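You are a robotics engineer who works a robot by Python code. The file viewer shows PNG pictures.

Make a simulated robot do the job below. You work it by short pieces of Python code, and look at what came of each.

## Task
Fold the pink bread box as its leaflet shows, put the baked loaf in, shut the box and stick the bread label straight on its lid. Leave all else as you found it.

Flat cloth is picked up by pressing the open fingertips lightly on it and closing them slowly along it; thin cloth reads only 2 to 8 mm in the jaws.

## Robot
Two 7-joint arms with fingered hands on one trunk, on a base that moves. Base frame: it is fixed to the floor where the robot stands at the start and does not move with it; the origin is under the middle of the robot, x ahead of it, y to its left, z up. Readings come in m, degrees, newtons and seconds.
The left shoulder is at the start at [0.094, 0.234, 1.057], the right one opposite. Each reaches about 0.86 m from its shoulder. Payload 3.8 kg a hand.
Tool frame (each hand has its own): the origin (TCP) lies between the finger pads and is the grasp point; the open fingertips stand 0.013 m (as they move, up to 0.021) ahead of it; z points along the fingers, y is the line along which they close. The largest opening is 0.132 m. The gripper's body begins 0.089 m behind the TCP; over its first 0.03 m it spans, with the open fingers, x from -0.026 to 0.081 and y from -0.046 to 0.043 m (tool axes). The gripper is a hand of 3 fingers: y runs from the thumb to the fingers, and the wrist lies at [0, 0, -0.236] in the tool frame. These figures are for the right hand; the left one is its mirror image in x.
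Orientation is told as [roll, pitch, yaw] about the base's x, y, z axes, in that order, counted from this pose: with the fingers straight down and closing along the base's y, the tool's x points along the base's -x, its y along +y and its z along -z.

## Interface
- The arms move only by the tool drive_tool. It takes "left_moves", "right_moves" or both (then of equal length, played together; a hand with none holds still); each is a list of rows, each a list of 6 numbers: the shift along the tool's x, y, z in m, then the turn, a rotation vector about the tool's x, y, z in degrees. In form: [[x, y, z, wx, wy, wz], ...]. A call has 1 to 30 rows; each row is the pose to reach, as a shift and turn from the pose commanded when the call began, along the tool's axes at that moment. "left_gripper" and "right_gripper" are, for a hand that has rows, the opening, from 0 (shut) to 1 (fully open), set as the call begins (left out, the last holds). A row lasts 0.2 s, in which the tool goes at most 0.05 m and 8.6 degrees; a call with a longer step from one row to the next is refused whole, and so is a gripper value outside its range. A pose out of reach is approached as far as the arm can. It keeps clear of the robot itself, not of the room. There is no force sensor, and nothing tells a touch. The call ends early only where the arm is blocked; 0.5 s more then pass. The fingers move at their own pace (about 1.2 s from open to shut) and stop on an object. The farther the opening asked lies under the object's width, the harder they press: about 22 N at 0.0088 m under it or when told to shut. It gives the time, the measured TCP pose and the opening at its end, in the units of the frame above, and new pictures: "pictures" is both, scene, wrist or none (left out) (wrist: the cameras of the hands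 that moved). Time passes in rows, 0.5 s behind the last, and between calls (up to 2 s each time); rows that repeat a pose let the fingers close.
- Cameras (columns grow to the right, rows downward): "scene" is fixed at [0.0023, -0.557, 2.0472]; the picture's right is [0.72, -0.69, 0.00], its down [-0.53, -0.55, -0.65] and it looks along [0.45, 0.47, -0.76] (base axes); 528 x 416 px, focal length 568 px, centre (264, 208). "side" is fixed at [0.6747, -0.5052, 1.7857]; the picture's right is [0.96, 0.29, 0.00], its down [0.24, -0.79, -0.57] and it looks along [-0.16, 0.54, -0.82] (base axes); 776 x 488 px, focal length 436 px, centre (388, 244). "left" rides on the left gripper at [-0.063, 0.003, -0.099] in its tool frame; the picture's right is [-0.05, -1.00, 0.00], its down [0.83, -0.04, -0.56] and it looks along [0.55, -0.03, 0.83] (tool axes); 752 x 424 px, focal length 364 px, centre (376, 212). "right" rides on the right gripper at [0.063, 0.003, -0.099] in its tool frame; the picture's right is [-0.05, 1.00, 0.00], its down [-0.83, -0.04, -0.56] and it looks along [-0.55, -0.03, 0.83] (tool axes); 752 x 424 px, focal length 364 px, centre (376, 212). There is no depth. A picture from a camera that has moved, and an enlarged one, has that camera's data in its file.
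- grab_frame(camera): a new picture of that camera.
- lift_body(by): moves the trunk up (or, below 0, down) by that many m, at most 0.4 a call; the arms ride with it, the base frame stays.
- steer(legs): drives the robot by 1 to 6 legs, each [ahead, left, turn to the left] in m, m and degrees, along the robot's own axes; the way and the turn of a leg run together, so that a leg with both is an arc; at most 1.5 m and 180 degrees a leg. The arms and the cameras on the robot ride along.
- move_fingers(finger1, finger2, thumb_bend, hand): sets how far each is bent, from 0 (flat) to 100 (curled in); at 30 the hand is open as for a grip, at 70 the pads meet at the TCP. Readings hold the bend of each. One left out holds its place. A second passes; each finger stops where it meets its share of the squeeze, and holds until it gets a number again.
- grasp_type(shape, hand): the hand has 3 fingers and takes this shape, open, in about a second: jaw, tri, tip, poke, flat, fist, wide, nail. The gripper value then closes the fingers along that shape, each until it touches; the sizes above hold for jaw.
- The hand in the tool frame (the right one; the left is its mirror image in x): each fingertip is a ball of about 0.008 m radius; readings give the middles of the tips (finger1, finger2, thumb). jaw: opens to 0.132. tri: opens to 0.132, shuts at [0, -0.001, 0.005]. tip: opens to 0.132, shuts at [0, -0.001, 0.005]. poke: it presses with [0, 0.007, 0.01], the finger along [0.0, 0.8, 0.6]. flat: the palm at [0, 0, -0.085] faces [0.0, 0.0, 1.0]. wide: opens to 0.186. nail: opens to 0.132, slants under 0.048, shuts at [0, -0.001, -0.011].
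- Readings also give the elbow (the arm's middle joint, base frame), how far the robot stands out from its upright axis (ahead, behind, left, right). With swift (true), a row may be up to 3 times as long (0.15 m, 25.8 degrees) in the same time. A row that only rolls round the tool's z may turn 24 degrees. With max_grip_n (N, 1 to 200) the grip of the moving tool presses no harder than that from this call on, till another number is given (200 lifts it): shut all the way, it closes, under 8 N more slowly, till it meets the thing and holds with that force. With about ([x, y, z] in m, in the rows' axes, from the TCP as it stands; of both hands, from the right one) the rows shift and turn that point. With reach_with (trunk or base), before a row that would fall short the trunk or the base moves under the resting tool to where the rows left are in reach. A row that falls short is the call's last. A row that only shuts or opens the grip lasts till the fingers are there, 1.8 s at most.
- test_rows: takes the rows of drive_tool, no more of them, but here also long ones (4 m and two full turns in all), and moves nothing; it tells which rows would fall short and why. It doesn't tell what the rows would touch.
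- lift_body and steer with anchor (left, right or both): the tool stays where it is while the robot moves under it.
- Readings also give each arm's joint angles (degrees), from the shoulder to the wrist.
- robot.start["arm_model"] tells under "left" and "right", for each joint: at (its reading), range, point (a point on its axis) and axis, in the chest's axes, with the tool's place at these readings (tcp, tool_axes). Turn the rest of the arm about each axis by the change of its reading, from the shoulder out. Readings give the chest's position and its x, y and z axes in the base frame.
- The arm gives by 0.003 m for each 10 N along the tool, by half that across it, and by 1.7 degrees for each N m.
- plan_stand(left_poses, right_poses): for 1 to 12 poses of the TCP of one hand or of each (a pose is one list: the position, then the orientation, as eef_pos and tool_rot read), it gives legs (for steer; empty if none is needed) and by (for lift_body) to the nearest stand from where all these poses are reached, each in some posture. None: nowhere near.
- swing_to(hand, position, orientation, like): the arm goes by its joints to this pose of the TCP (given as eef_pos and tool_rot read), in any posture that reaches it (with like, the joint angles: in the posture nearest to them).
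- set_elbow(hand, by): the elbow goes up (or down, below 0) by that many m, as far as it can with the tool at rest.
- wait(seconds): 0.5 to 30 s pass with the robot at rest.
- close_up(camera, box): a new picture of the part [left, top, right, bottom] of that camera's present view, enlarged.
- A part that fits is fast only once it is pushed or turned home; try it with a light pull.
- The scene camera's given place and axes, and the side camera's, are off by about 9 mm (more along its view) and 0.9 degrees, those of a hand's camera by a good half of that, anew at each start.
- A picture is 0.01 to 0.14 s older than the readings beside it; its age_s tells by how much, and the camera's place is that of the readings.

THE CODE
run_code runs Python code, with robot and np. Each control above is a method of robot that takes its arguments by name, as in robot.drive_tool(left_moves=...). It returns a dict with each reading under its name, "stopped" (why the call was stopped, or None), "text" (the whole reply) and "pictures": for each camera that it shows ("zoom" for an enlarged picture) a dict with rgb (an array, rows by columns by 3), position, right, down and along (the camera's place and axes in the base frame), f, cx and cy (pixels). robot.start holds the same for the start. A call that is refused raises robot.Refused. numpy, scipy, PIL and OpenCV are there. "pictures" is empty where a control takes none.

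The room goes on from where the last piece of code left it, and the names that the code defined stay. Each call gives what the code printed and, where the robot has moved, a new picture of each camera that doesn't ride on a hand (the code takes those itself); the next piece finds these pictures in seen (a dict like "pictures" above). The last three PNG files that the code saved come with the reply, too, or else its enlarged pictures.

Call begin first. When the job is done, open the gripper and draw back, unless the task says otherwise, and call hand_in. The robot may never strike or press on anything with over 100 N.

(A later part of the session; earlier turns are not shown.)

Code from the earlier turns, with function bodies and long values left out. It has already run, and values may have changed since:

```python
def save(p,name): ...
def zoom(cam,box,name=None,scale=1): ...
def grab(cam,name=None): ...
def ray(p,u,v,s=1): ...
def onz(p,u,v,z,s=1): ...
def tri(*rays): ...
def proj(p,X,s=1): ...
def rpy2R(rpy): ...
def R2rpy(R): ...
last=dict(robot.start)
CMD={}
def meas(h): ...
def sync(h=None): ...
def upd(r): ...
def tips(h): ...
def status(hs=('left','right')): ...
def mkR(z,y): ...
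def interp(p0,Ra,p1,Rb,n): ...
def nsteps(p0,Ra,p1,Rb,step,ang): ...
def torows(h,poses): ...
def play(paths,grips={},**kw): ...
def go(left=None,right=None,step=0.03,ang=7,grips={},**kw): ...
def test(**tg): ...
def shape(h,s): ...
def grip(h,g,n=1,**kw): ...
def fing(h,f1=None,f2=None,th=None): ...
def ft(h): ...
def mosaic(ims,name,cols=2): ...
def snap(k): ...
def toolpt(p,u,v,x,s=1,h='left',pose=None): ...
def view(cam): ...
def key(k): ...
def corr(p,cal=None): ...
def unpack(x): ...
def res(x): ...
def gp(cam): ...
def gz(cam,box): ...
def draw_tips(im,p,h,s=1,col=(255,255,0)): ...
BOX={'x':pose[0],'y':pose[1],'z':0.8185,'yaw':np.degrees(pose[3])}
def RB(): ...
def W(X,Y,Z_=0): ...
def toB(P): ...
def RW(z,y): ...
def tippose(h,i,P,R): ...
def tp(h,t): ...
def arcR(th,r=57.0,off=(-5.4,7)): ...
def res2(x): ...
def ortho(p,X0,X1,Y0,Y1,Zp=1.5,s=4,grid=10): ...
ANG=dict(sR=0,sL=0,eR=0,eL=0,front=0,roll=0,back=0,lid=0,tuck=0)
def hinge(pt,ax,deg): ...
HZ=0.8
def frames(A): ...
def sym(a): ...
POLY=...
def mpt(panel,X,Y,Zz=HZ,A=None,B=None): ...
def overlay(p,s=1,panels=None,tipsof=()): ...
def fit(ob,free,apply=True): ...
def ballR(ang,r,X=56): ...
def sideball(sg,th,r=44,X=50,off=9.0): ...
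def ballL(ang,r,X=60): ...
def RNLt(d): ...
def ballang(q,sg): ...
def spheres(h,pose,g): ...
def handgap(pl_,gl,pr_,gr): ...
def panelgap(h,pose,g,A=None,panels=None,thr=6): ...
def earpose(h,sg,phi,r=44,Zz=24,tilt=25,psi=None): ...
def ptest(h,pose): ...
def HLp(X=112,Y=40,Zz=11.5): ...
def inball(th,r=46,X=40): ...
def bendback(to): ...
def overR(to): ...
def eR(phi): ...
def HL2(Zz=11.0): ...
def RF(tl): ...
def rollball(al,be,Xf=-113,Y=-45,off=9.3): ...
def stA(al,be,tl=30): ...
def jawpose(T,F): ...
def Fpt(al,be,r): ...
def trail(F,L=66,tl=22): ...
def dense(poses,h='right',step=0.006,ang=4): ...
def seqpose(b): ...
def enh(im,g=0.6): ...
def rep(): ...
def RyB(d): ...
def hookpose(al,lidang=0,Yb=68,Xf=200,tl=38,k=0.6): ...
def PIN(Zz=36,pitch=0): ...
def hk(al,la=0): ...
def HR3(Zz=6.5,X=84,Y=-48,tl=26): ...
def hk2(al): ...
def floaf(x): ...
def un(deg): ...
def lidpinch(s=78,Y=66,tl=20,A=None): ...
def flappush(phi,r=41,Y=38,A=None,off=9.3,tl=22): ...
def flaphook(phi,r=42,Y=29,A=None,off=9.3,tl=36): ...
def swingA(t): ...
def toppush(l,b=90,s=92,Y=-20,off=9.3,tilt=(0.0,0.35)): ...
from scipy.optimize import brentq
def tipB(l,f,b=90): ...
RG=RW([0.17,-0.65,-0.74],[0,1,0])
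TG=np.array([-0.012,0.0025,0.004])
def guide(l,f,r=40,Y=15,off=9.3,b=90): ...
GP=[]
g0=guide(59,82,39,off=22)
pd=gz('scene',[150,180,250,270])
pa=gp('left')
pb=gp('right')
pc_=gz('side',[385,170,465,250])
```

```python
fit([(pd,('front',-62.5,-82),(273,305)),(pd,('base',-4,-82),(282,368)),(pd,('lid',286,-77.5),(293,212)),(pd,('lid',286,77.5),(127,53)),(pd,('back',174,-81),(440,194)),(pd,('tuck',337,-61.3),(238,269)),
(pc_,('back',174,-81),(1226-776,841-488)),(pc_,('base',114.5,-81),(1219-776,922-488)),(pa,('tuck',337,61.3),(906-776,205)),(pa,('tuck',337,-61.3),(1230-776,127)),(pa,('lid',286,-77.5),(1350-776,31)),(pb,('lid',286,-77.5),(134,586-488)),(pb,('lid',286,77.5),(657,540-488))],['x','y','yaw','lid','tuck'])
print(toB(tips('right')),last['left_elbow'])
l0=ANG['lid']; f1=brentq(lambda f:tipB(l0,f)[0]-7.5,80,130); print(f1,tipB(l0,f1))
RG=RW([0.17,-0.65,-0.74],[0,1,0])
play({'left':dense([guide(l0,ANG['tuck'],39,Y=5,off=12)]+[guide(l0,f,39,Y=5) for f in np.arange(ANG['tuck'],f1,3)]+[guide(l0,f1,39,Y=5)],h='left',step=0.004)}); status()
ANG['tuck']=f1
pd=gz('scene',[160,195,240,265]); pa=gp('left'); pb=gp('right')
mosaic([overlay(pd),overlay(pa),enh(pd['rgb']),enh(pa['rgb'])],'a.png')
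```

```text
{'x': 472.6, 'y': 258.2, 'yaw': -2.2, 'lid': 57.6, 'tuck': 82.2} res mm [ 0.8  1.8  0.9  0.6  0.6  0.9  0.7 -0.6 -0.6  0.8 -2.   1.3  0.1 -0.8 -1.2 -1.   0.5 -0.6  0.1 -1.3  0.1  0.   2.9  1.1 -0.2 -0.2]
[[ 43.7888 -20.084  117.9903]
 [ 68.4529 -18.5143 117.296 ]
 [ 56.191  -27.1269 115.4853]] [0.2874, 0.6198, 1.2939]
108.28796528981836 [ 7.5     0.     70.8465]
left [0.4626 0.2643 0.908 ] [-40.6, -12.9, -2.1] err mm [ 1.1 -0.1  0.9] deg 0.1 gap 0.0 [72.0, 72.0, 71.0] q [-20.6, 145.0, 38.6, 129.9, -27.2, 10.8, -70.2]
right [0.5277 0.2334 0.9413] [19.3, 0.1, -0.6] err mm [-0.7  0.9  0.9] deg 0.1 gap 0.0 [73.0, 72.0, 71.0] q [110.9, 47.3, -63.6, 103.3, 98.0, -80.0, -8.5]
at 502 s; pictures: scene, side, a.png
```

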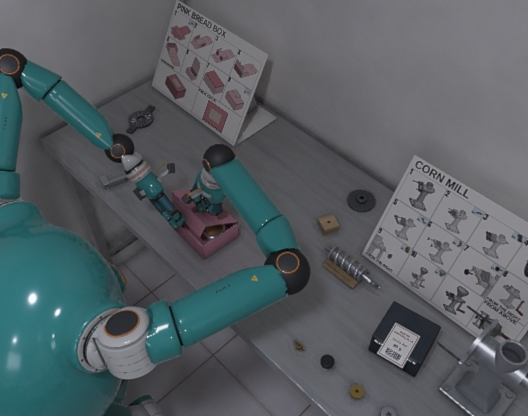

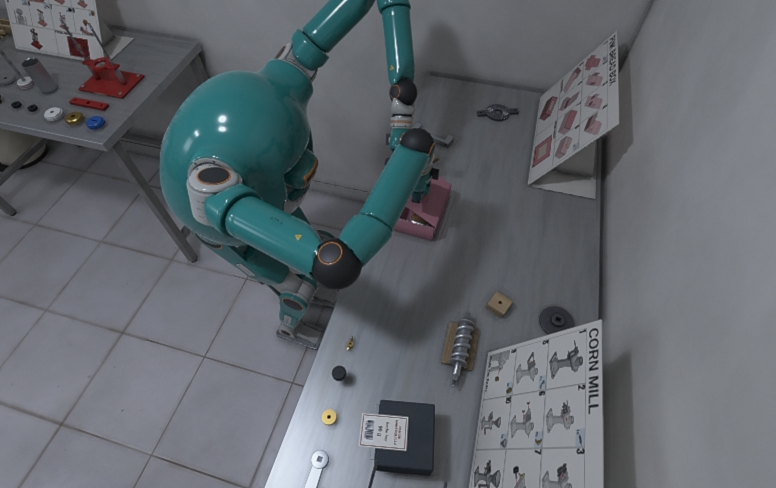

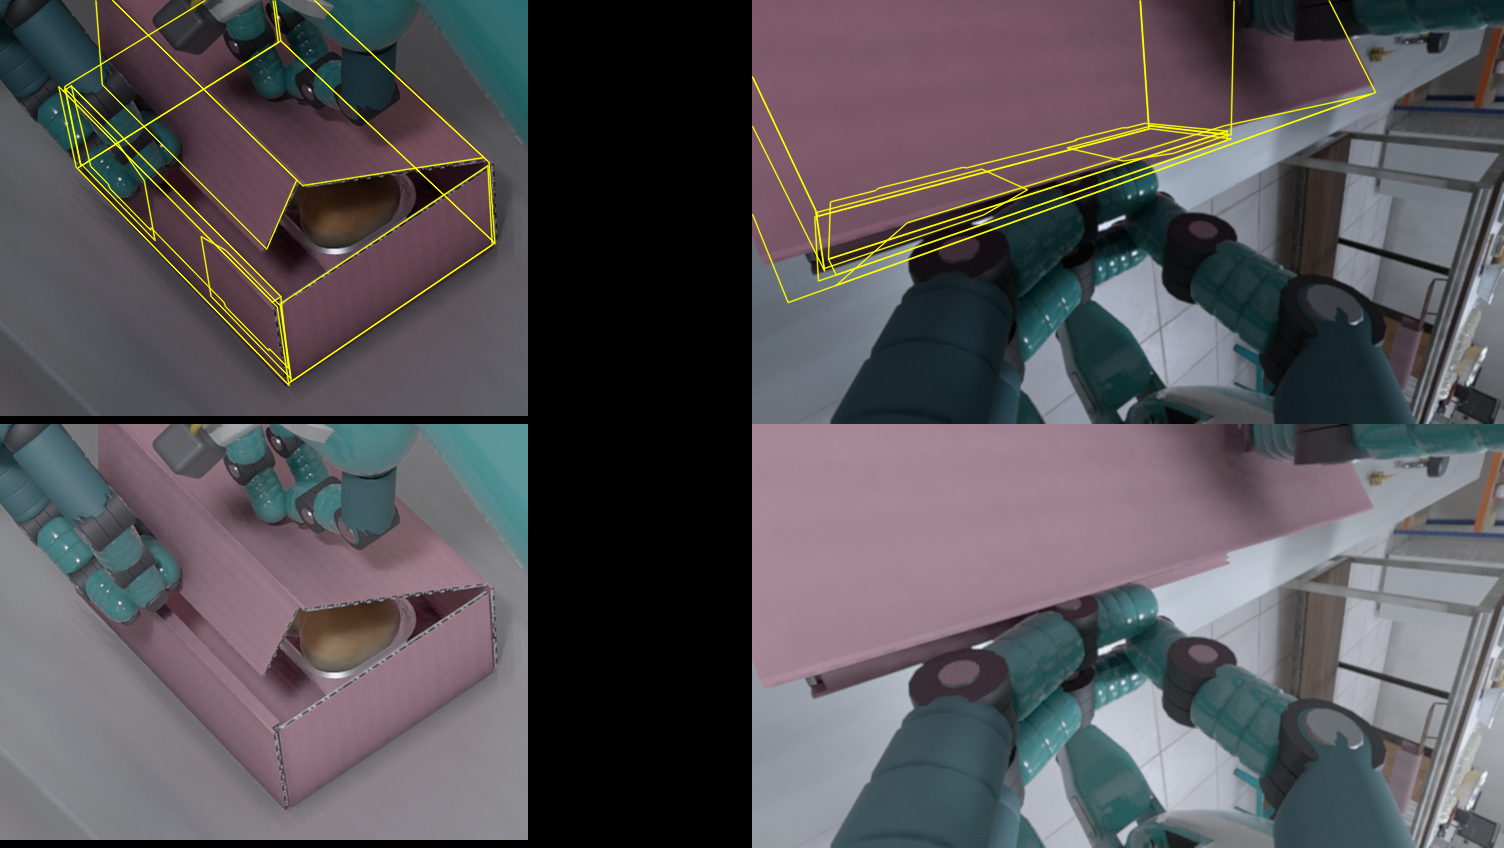

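```python
import inspect
print(BOX,ANG)
status()
print(RG,TG)
```

```text
{'x': np.float64(0.4725574608385546), 'y': np.float64(0.2582173389695157), 'z': 0.8205, 'yaw': np.float64(-2.238730037357714)} {'sR': np.float64(89.41599591432055), 'sL': np.float64(90.84653987929735), 'eR': 90, 'eL': 90, 'front': 90, 'roll': 180, 'back': np.float64(90.2961146020692), 'lid': np.float64(57.60281042277296), 'tuck': 108.28796528981836}
left [0.4626 0.2643 0.908 ] [-40.6, -12.9, -2.1] err mm [ 1.1 -0.1  0.9] deg 0.1 gap 0.0 [72.0, 72.0, 71.0] q [-20.6, 145.0, 38.6, 129.9, -27.2, 10.8, -70.2]
right [0.5277 0.2334 0.9413] [19.3, 0.1, -0.6] err mm [-0.7  0.9  0.9] deg 0.1 gap 0.0 [73.0, 72.0, 71.0] q [110.9, 47.3, -63.6, 103.3, 98.0, -80.0, -8.5]
[[-0.9739  0.1752  0.1446]
 [ 0.0381  0.7534 -0.6565]
 [-0.2239 -0.6338 -0.7404]] [-0.012   0.0025  0.004 ]
at 502 s; pictures: none, as the robot has not moved
```

```python
from scipy.optimize import brentq
c=W(50,0,60)
ims=[]
for cam,w in (('side',80),('scene',60)):
    p=gp(cam); u,v=proj(p,c); 
    z=gz(cam,[int(u-w),int(v-w*0.75),int(u+w),int(v+w*0.75)]); ims.append(z['rgb']); ims.append(overlay(z))
mosaic(ims,'a.png')
pl=gp('left'); pr=gp('right'); mosaic([pl['rgb'],overlay(pl),pr['rgb'],overlay(pr)],'b.png')
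for l,r in ((58,39),(61,37),(63,34),(65,31),(67,27),(69,23)):
    f=brentq(lambda f:tipB(l,f)[0]-7.5,80,130)
    A=dict(ANG,lid=l,tuck=f,back=90)
    print(l,r,round(f,1),tipB(l,f).round(1),toB(guide(l,f,r,Y=5)[0]).round(1),toB(toppush(l)[0]).round(1),handgap(guide(l,f,r,Y=5),0,toppush(l),0),panelgap('left',guide(l,f,r,Y=5),0,A),panelgap('right',toppush(l),0,A))
```

```text
58 39 108.4 [ 7.5  0.  70.1] [-11.4   5.7  85.8] [ 53.4 -23.7 119.9] (40.6, 'f10', 'f10') {'tuck': (-1.1, 'f11')} {'lid': (-0.1, 'f10')}
61 37 108.8 [ 7.5  0.  64.4] [-11.9   5.7  81.7] [ 50.5 -23.7 116. ] (39.0, 'f10', 'f10') {'tuck': (-1.0, 'f11')} {'lid': (-0.1, 'f10')}
63 34 108.9 [ 7.5  0.  60.7] [-12.    5.7  80.7] [ 48.7 -23.7 113.3] (37.0, 'f10', 'f10') {'tuck': (-1.0, 'f11')} {'lid': (-0.1, 'f10')}
65 31 108.8 [ 7.5  0.  56.9] [-12.3   5.7  79.7] [ 47.1 -23.7 110.6] (35.0, 'f10', 'f10') {'tuck': (-1.0, 'f11')} {'lid': (-0.1, 'f10')}
67 27 108.6 [ 7.5  0.  53.2] [-12.7   5.7  79.7] [ 45.4 -23.7 107.8] (32.6, 'f10', 'f10') {'tuck': (-0.9, 'f11')} {'lid': (-0.1, 'f10')}
69 23 108.3 [ 7.5  0.  49.5] [-13.2   5.7  79.8] [ 43.9 -23.7 104.9] (30.4, 'f10', 'f10') {'lid': (4.2, 'f12'), 'tuck': (-0.9, 'f11')} {'lid': (-0.1, 'f10')}
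at 502 s; pictures: a.png, b.png
```

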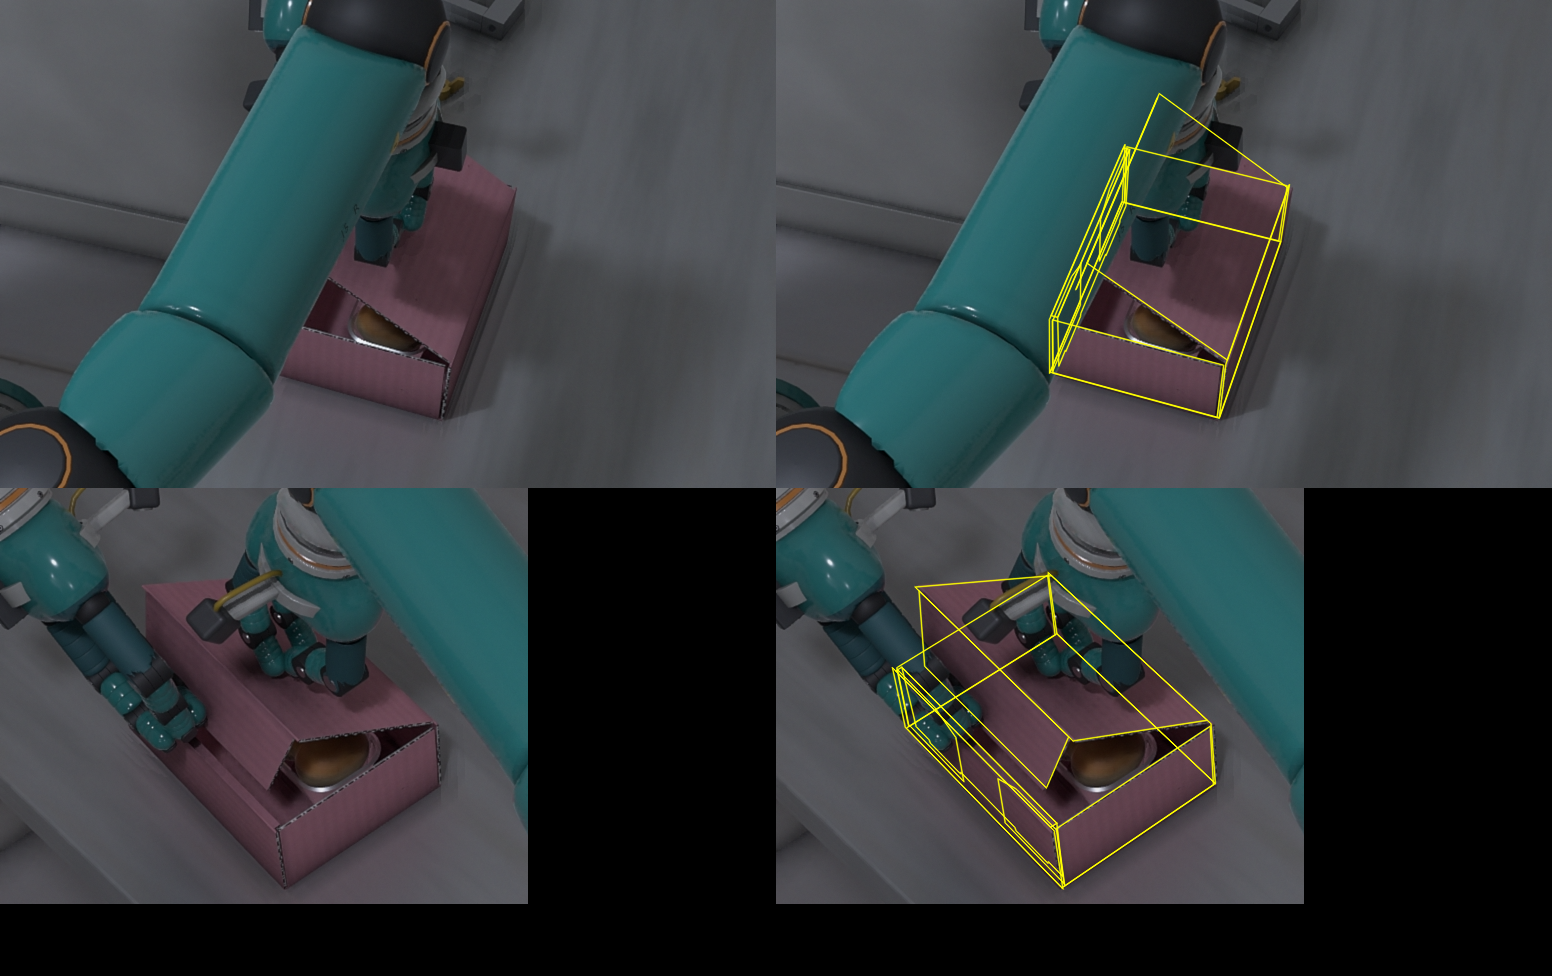

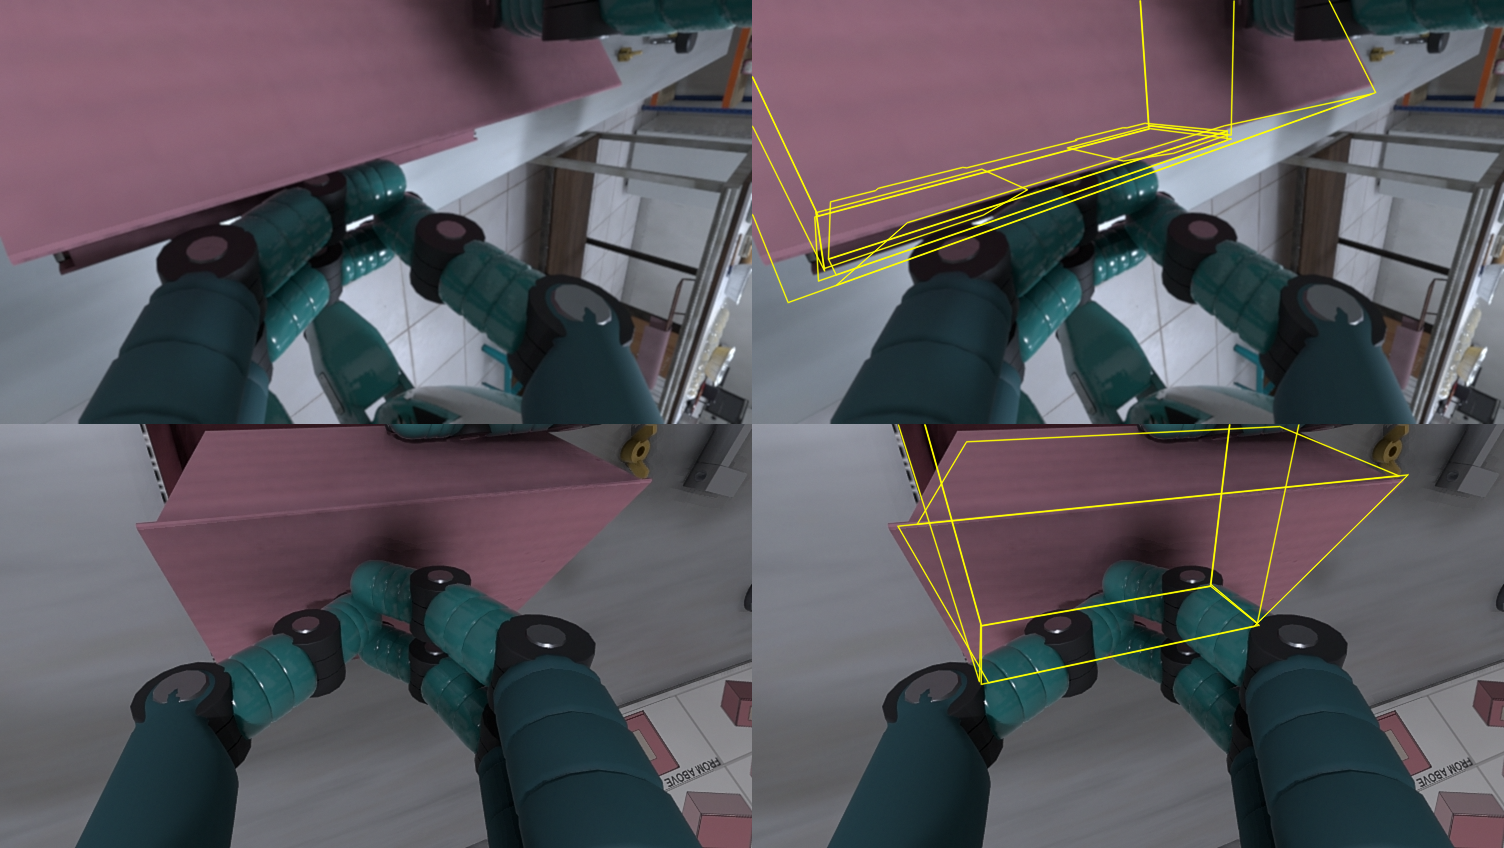

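```python
print(toB(CMD['right'][0]).round(1),toB(CMD['left'][0]).round(1))
def look(name='a.png',c=None):
    c=W(50,0,60) if c is None else c
    ims=[]
    for cam,w in (('side',70),('scene',50)):
        p=gp(cam); u,v=proj(p,c)
        z=gz(cam,[int(u-w),int(v-w*0.75),int(u+w),int(v+w*0.75)]); ims.append(z['rgb']); ims.append(overlay(z))
        globals()['Z'+cam]=z
    mosaic(ims,name)
L_,R_=[],[]
for l,r in ((59.5,38),(61,37),(62.5,35),(64,33),(65,31),(66,29)):
    f=brentq(lambda f:tipB(l,f)[0]-7.5,80,130)
    L_.append(guide(l,f,r,Y=5)); R_.append(toppush(l))
print(test(left=L_,right=R_))
r=play({'left':L_,'right':R_}); status()
ANG['lid']=66;ANG['tuck']=f
look()
pl=gp('left'); pr=gp('right'); mosaic([pl['rgb'],overlay(pl),pr['rgb'],overlay(pr)],'b.png')
```

```text
[ 56.8 -23.5 119.9] [-11.3   5.7  86.6]
every row is in reach
left fingertips at the last pose, as now bent (base frame): [[0.472, 0.261, 0.898], [0.449, 0.263, 0.893], [0.459, 0.258, 0.902]]
right fingertips at the last pose, as now bent (base frame): [[0.506, 0.237, 0.927], [0.53, 0.236, 0.927], [0.518, 0.228, 0.925]]
None
left [0.4599 0.2635 0.9015] [-40.6, -12.9, -2.1] err mm [-0.4 -0.9  1.3] deg 0.1 gap 0.0 [72.0, 72.0, 71.0] q [-21.8, 145.4, 38.6, 130.3, -27.6, 9.4, -70.5]
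right [0.5177 0.2329 0.9299] [19.4, 0.2, -2.0] err mm [-0.1  0.2  0.2] deg 0.3 gap 0.0 [73.0, 72.0, 71.0] q [109.8, 47.7, -64.1, 106.4, 96.3, -78.8, -4.7]
at 504 s; pictures: scene, side, a.png, b.png
```

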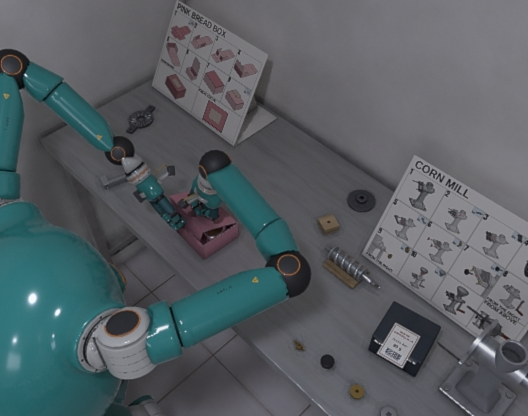

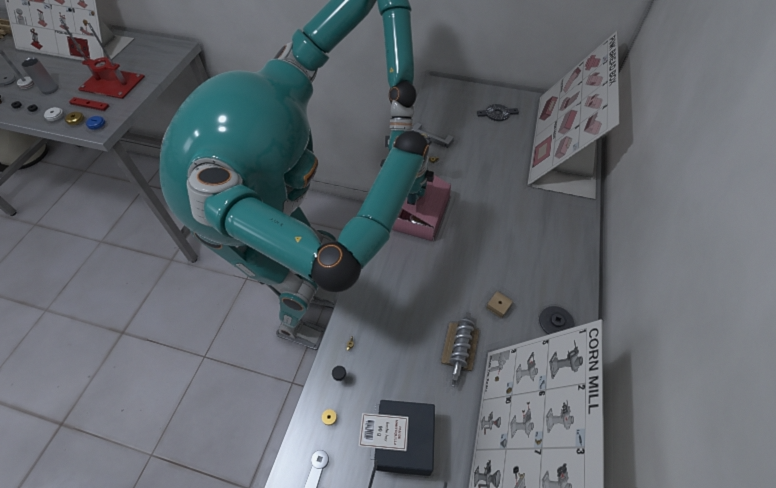

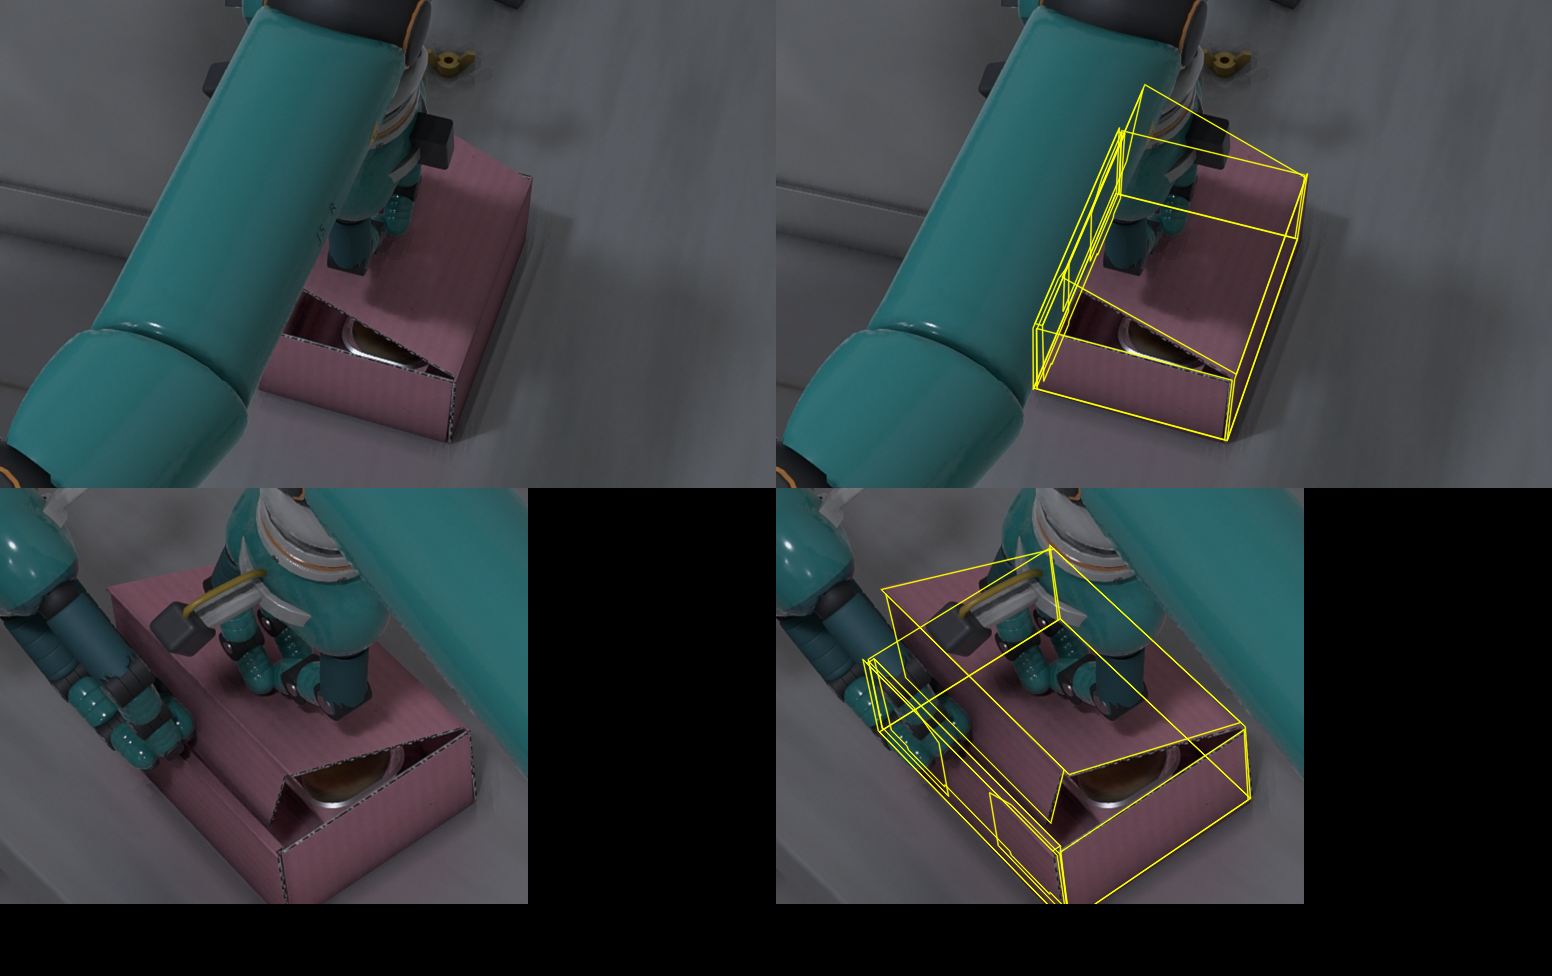

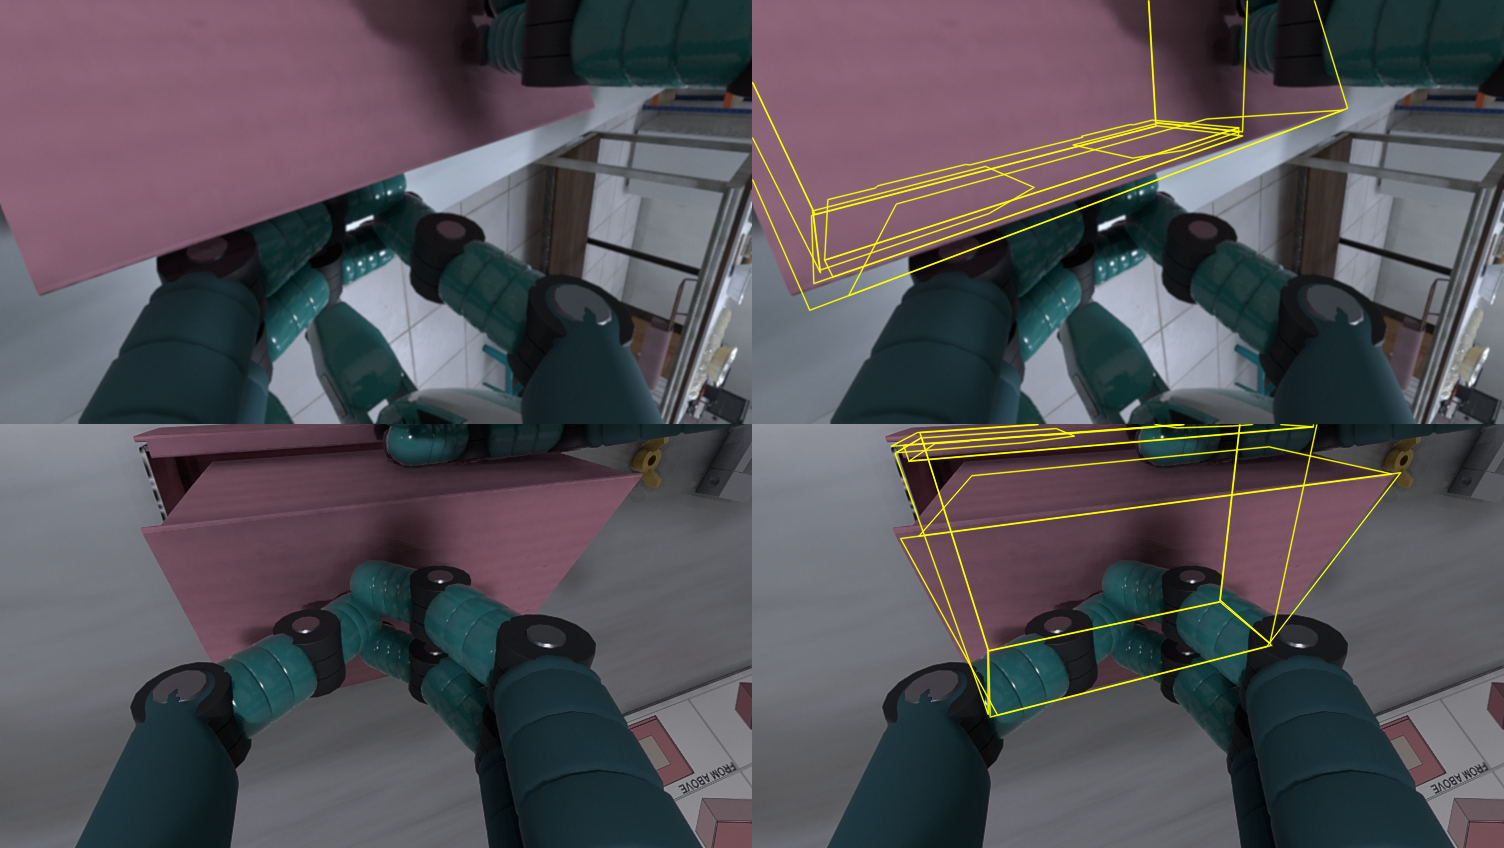

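```python
L_,R_=[],[]
for l,r in ((67,27),(68,25),(69,23.5),(70,22)):
    f=brentq(lambda f:tipB(l,f)[0]-7.0,80,130)
    L_.append(guide(l,f,r,Y=5)); R_.append(toppush(l))
r=play({'left':L_,'right':R_}); status()
p0=CMD['left'][0].copy()
d=W(-22,0,0)-W(0,0,0)
print(test(left=[(p0+d,RG)]))
r=go(left=(p0+d,None),step=0.005); status()
ANG['lid']=70;ANG['tuck']=f-3
look()
pl=gp('left'); pr=gp('right'); mosaic([pl['rgb'],overlay(pl),pr['rgb'],overlay(pr)],'b.png')
```

```text
left [0.4577 0.2635 0.9001] [-40.8, -13.0, -2.1] err mm [-1.3 -1.   0.7] deg 0.3 gap 0.0 [72.0, 72.0, 71.0] q [-21.7, 145.5, 38.3, 130.7, -27.7, 9.0, -70.5]
right [0.5148 0.2326 0.9225] [19.4, 0.2, -2.0] err mm [-0.  -0.3 -1.5] deg 0.3 gap 0.0 [73.0, 72.0, 71.0] q [109.2, 47.7, -64.4, 107.3, 95.6, -78.3, -4.1]
every row is in reach
left fingertips at the last pose, as now bent (base frame): [[0.449, 0.262, 0.898], [0.426, 0.264, 0.892], [0.436, 0.258, 0.901]]
None
left [0.4358 0.2648 0.9012] [-40.6, -12.9, -2.0] err mm [-1.3 -0.5  1.8] deg 0.2 gap 0.0 [72.0, 72.0, 71.0] q [-17.7, 145.5, 34.7, 135.6, -28.3, 5.7, -69.2]
right [0.5147 0.2326 0.9226] [19.4, 0.2, -2.0] err mm [-0.1 -0.3 -1.4] deg 0.3 gap 0.0 [73.0, 72.0, 71.0] q [109.2, 47.8, -64.4, 107.3, 95.5, -78.3, -4.1]
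at 506 s; pictures: scene, side, a.png, b.png
```

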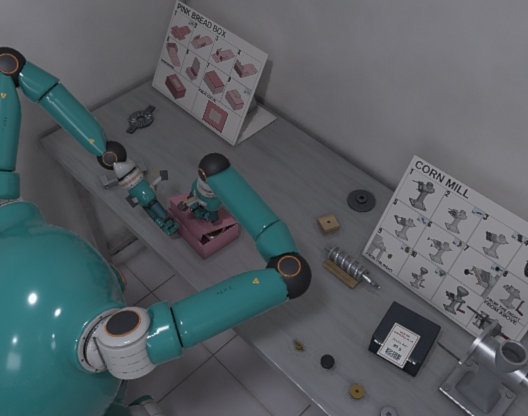

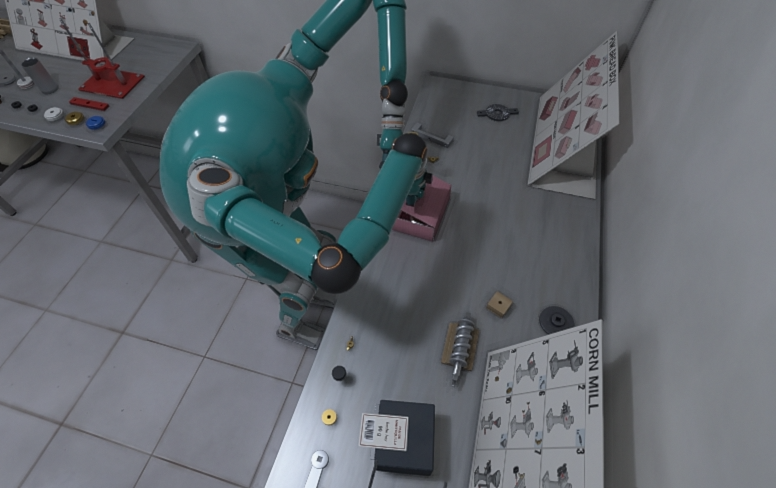

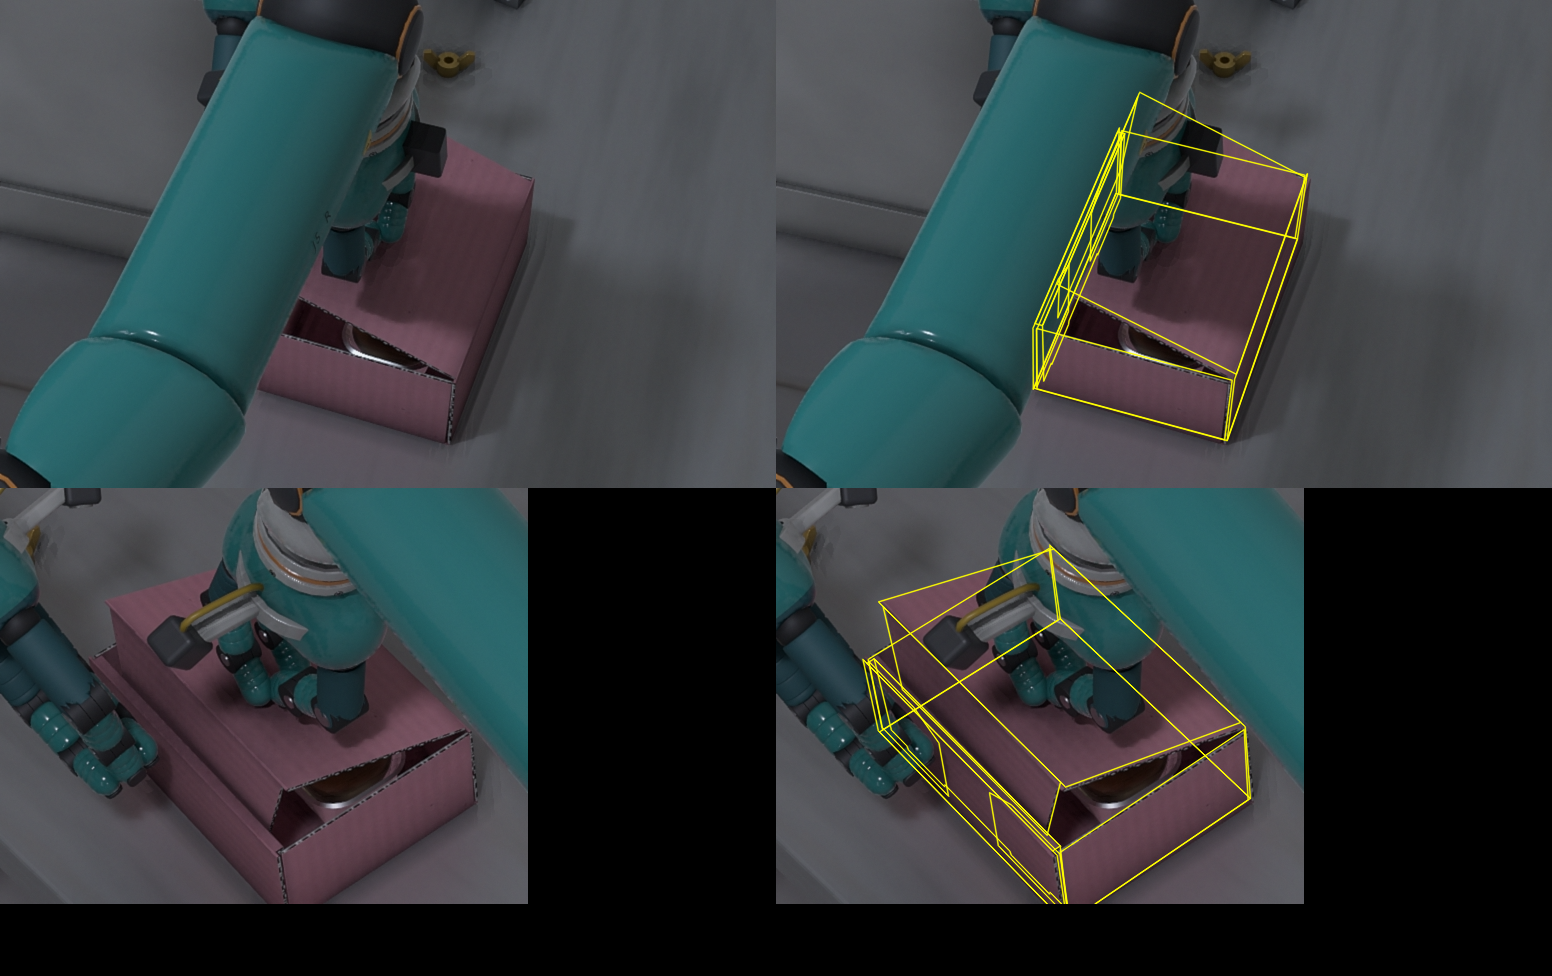

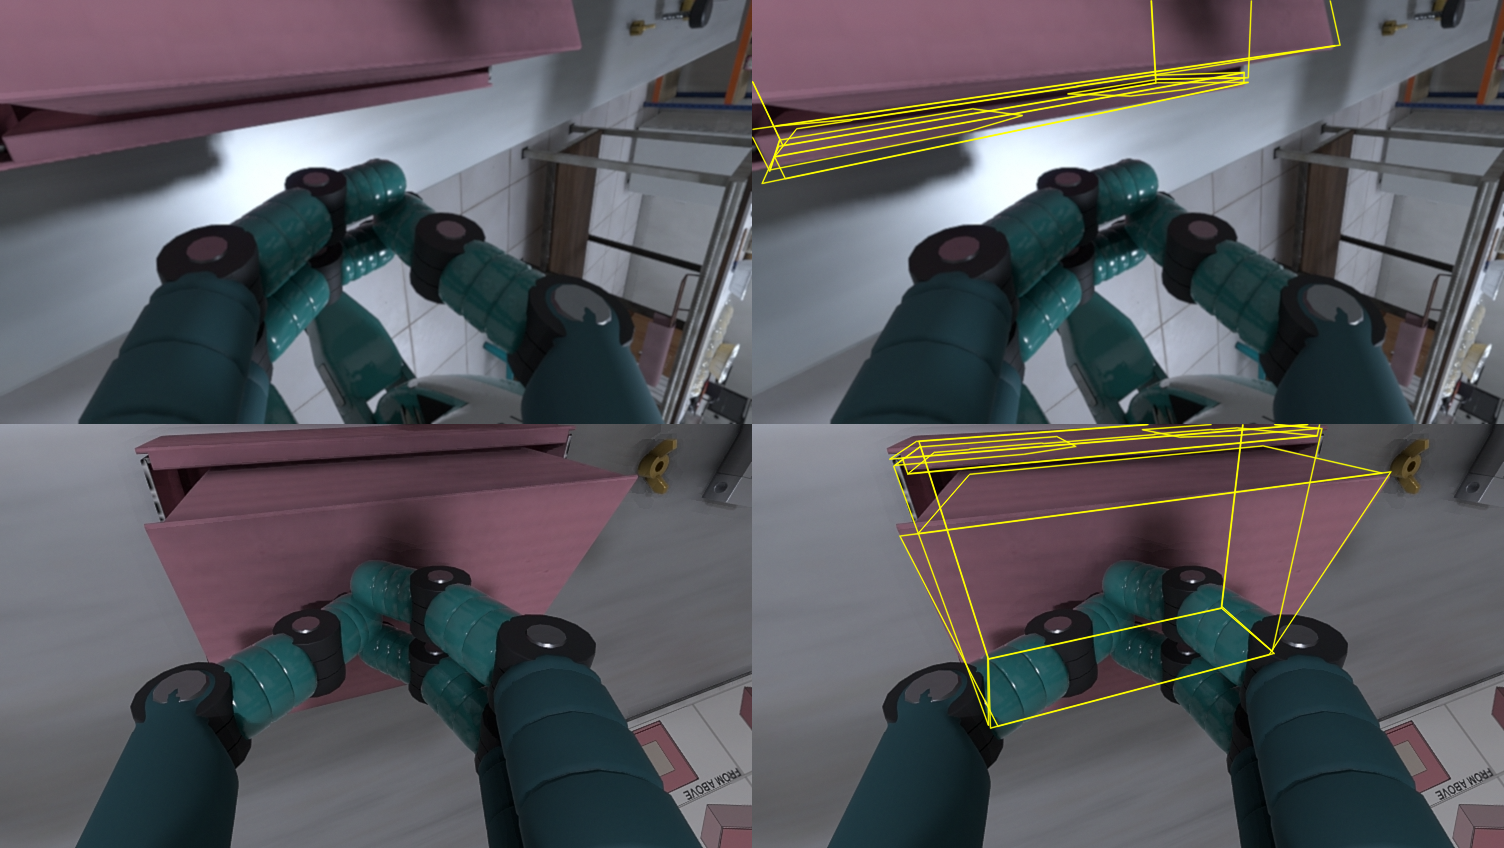

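```python
for l in (75,80,85,90,92):
    A=dict(ANG,lid=l,tuck=95,back=90)
    print(l,toB(toppush(l)[0]).round(1),handgap(CMD['left'],0,toppush(l),0),panelgap('right',toppush(l),0,A))
R_=[toppush(l) for l in np.arange(72,86.1,2)]
print(test(right=R_+[toppush(90)]))
r=play({'right':R_}); status()
ANG['lid']=86;ANG['tuck']=94
look()
pl=gp('left'); pr=gp('right'); mosaic([pl['rgb'],overlay(pl),pr['rgb'],overlay(pr)],'b.png')
```

```text
75 [ 40.  -23.7  96. ] (42.1, 'f10', 'f10') {'lid': (-0.1, 'f10')}
80 [ 37.5 -23.7  88.4] (37.6, 'f10', 'f10') {'lid': (-0.1, 'f10')}
85 [ 35.7 -23.7  80.5] (33.9, 'f10', 'f10') {'lid': (-0.1, 'f10')}
90 [ 34.5 -23.7  72.5] (31.0, 'f10', 'f11') {'lid': (-0.1, 'f10')}
92 [ 34.2 -23.7  69.3] (30.1, 'f10', 'f11') {'lid': (-0.9, 'f20')}
every row is in reach
right fingertips at the last pose, as now bent (base frame): [[0.494, 0.237, 0.89], [0.518, 0.236, 0.89], [0.506, 0.229, 0.888]]
None
left [0.4359 0.2647 0.901 ] [-40.6, -12.8, -2.0] err mm [-1.2 -0.6  1.6] deg 0.3 gap 0.0 [72.0, 72.0, 71.0] q [-17.8, 145.5, 34.8, 135.5, -28.2, 5.8, -69.2]
right [0.5064 0.233  0.8997] [19.4, 0.2, -2.0] err mm [-0.6 -0.2  0.3] deg 0.3 gap 0.0 [73.0, 72.0, 72.0] q [106.9, 47.6, -65.7, 109.7, 92.6, -76.5, -2.5]
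at 508 s; pictures: scene, side, a.png, b.png
```

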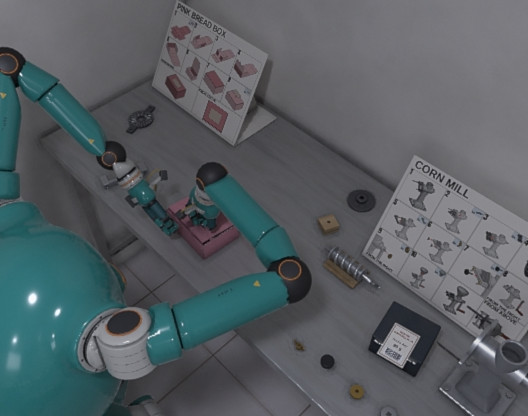

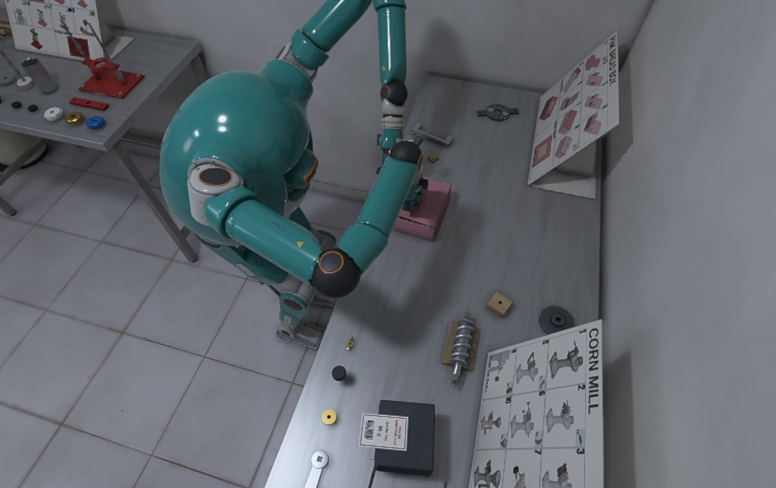

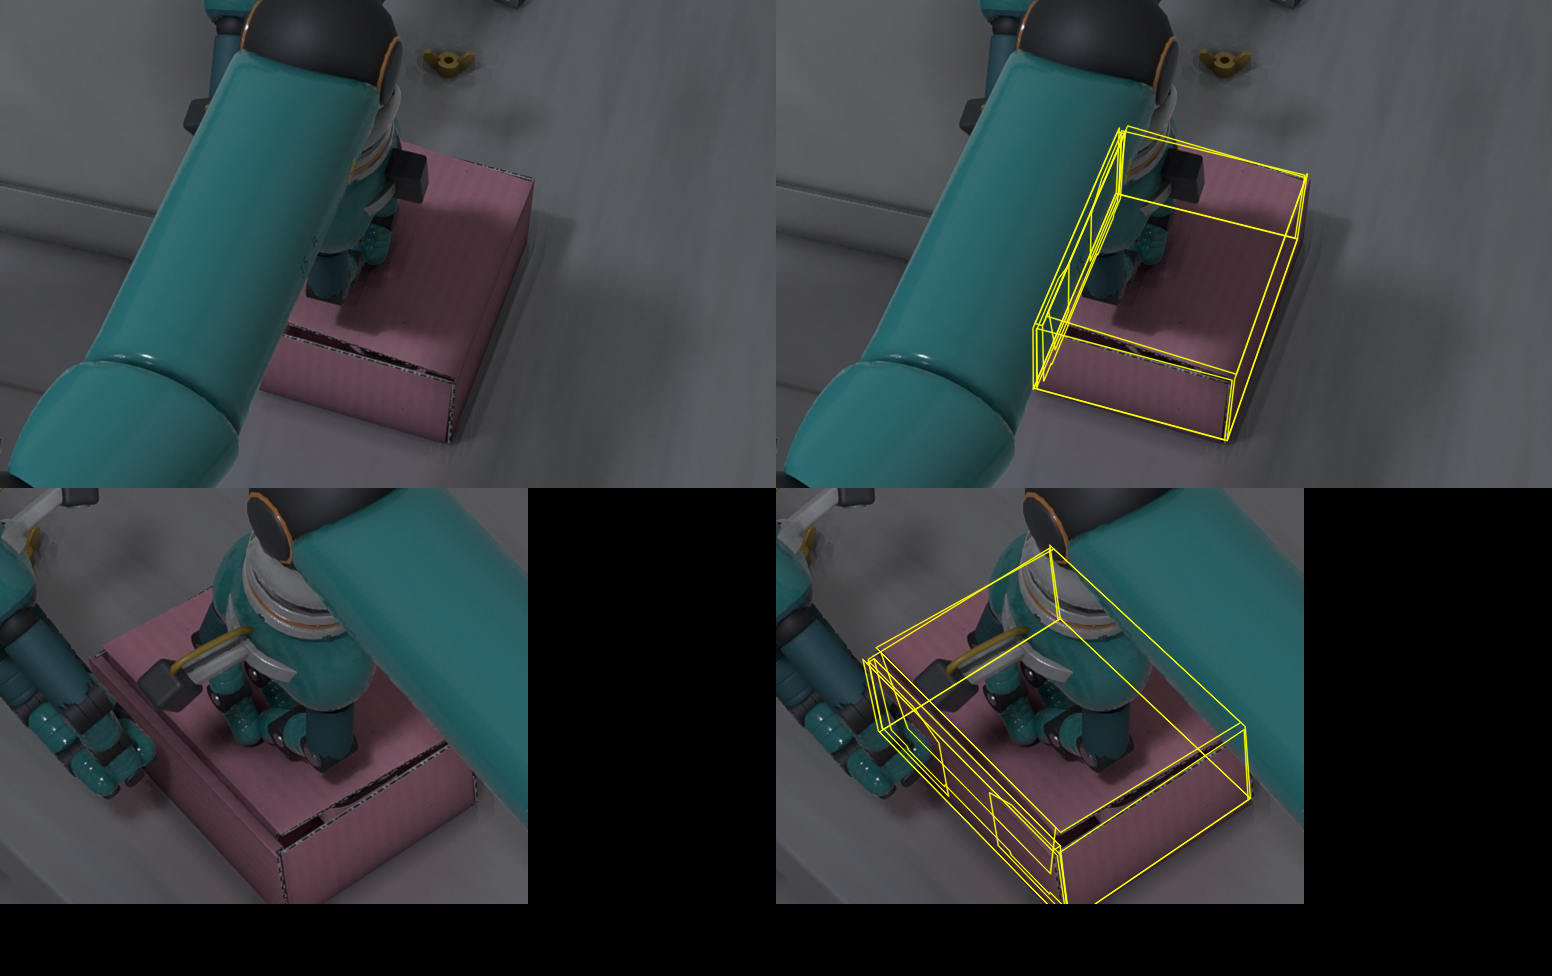

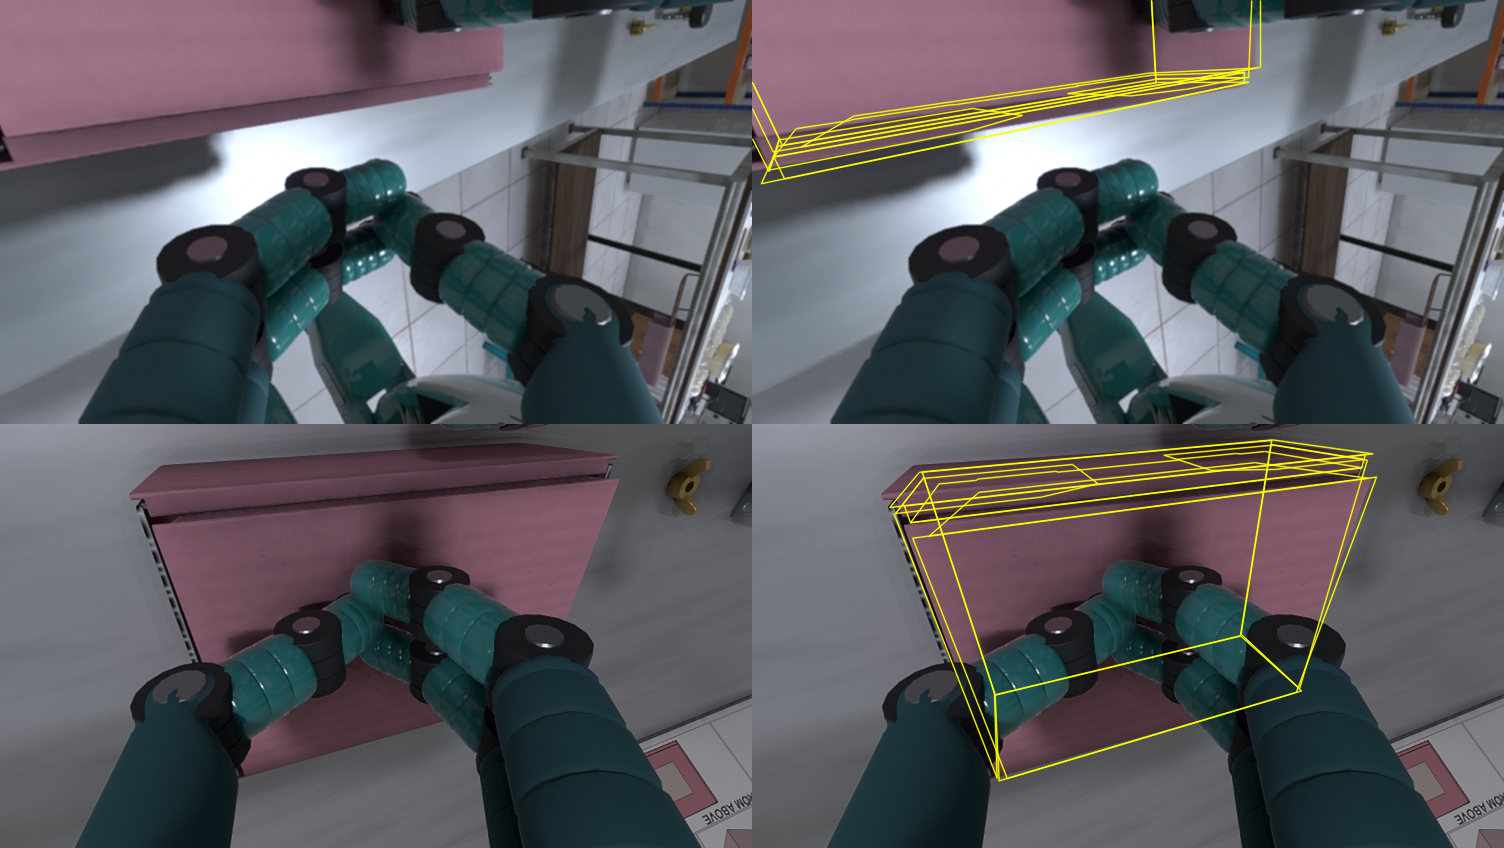

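```python
print({k:v for k,v in POLY.items() if k in('front','lid','tuck','roll','back')})
ob=[(pr,('lid',286,-77.5),(152,99)),(pr,('lid',286,77.5),(620,55)),(pr,('lid',174,-77.5),(242,354))]
fit(ob,['x','y','yaw','lid'],apply=False)
R_=[toppush(l) for l in (87.5,89,90,91,91,91)]
r=play({'right':R_}); status()
ANG['lid']=90;ANG['tuck']=90
look()
pl=gp('left'); pr=gp('right'); mosaic([pl['rgb'],overlay(pl),pr['rgb'],overlay(pr)],'b.png')
```

```text
{'front': [(-62.5, 82), (-4, 82), (-4, -82), (-62.5, -82)], 'roll': [(-123, 28), (-125.5, 29), (-125.5, 61), (-123, 62), (-123, 76), (-67, 78.5), (-67, -78.5), (-123, -76), (-123, -62), (-125.5, -61), (-125.5, -29), (-123, -28)], 'back': [(114.5, 81), (174, 81), (174, -81), (114.5, -81)], 'lid': [(174, 77.5), (286, 77.5), (286, -77.5), (174, -77.5)], 'tuck': [(286, 73.5), (337, 61.3), (337, -61.3), (286, -73.5)]}
{'x': 471.1, 'y': 257.2, 'yaw': -4.0, 'lid': 86.4} res mm [-0.3  0.1 -0.2  0.3  0.3 -0.7]
left [0.4358 0.2647 0.9011] [-40.6, -12.8, -2.0] err mm [-1.3 -0.6  1.7] deg 0.3 gap 0.0 [72.0, 72.0, 71.0] q [-17.8, 145.5, 34.8, 135.5, -28.2, 5.8, -69.2]
right [0.5047 0.2342 0.8917] [19.4, 0.2, -2.0] err mm [-1.3  1.   0.3] deg 0.3 gap 0.0 [73.0, 72.0, 71.0] q [106.1, 47.4, -66.1, 110.0, 91.6, -75.9, -2.3]
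at 510 s; pictures: scene, side, a.png, b.png
```

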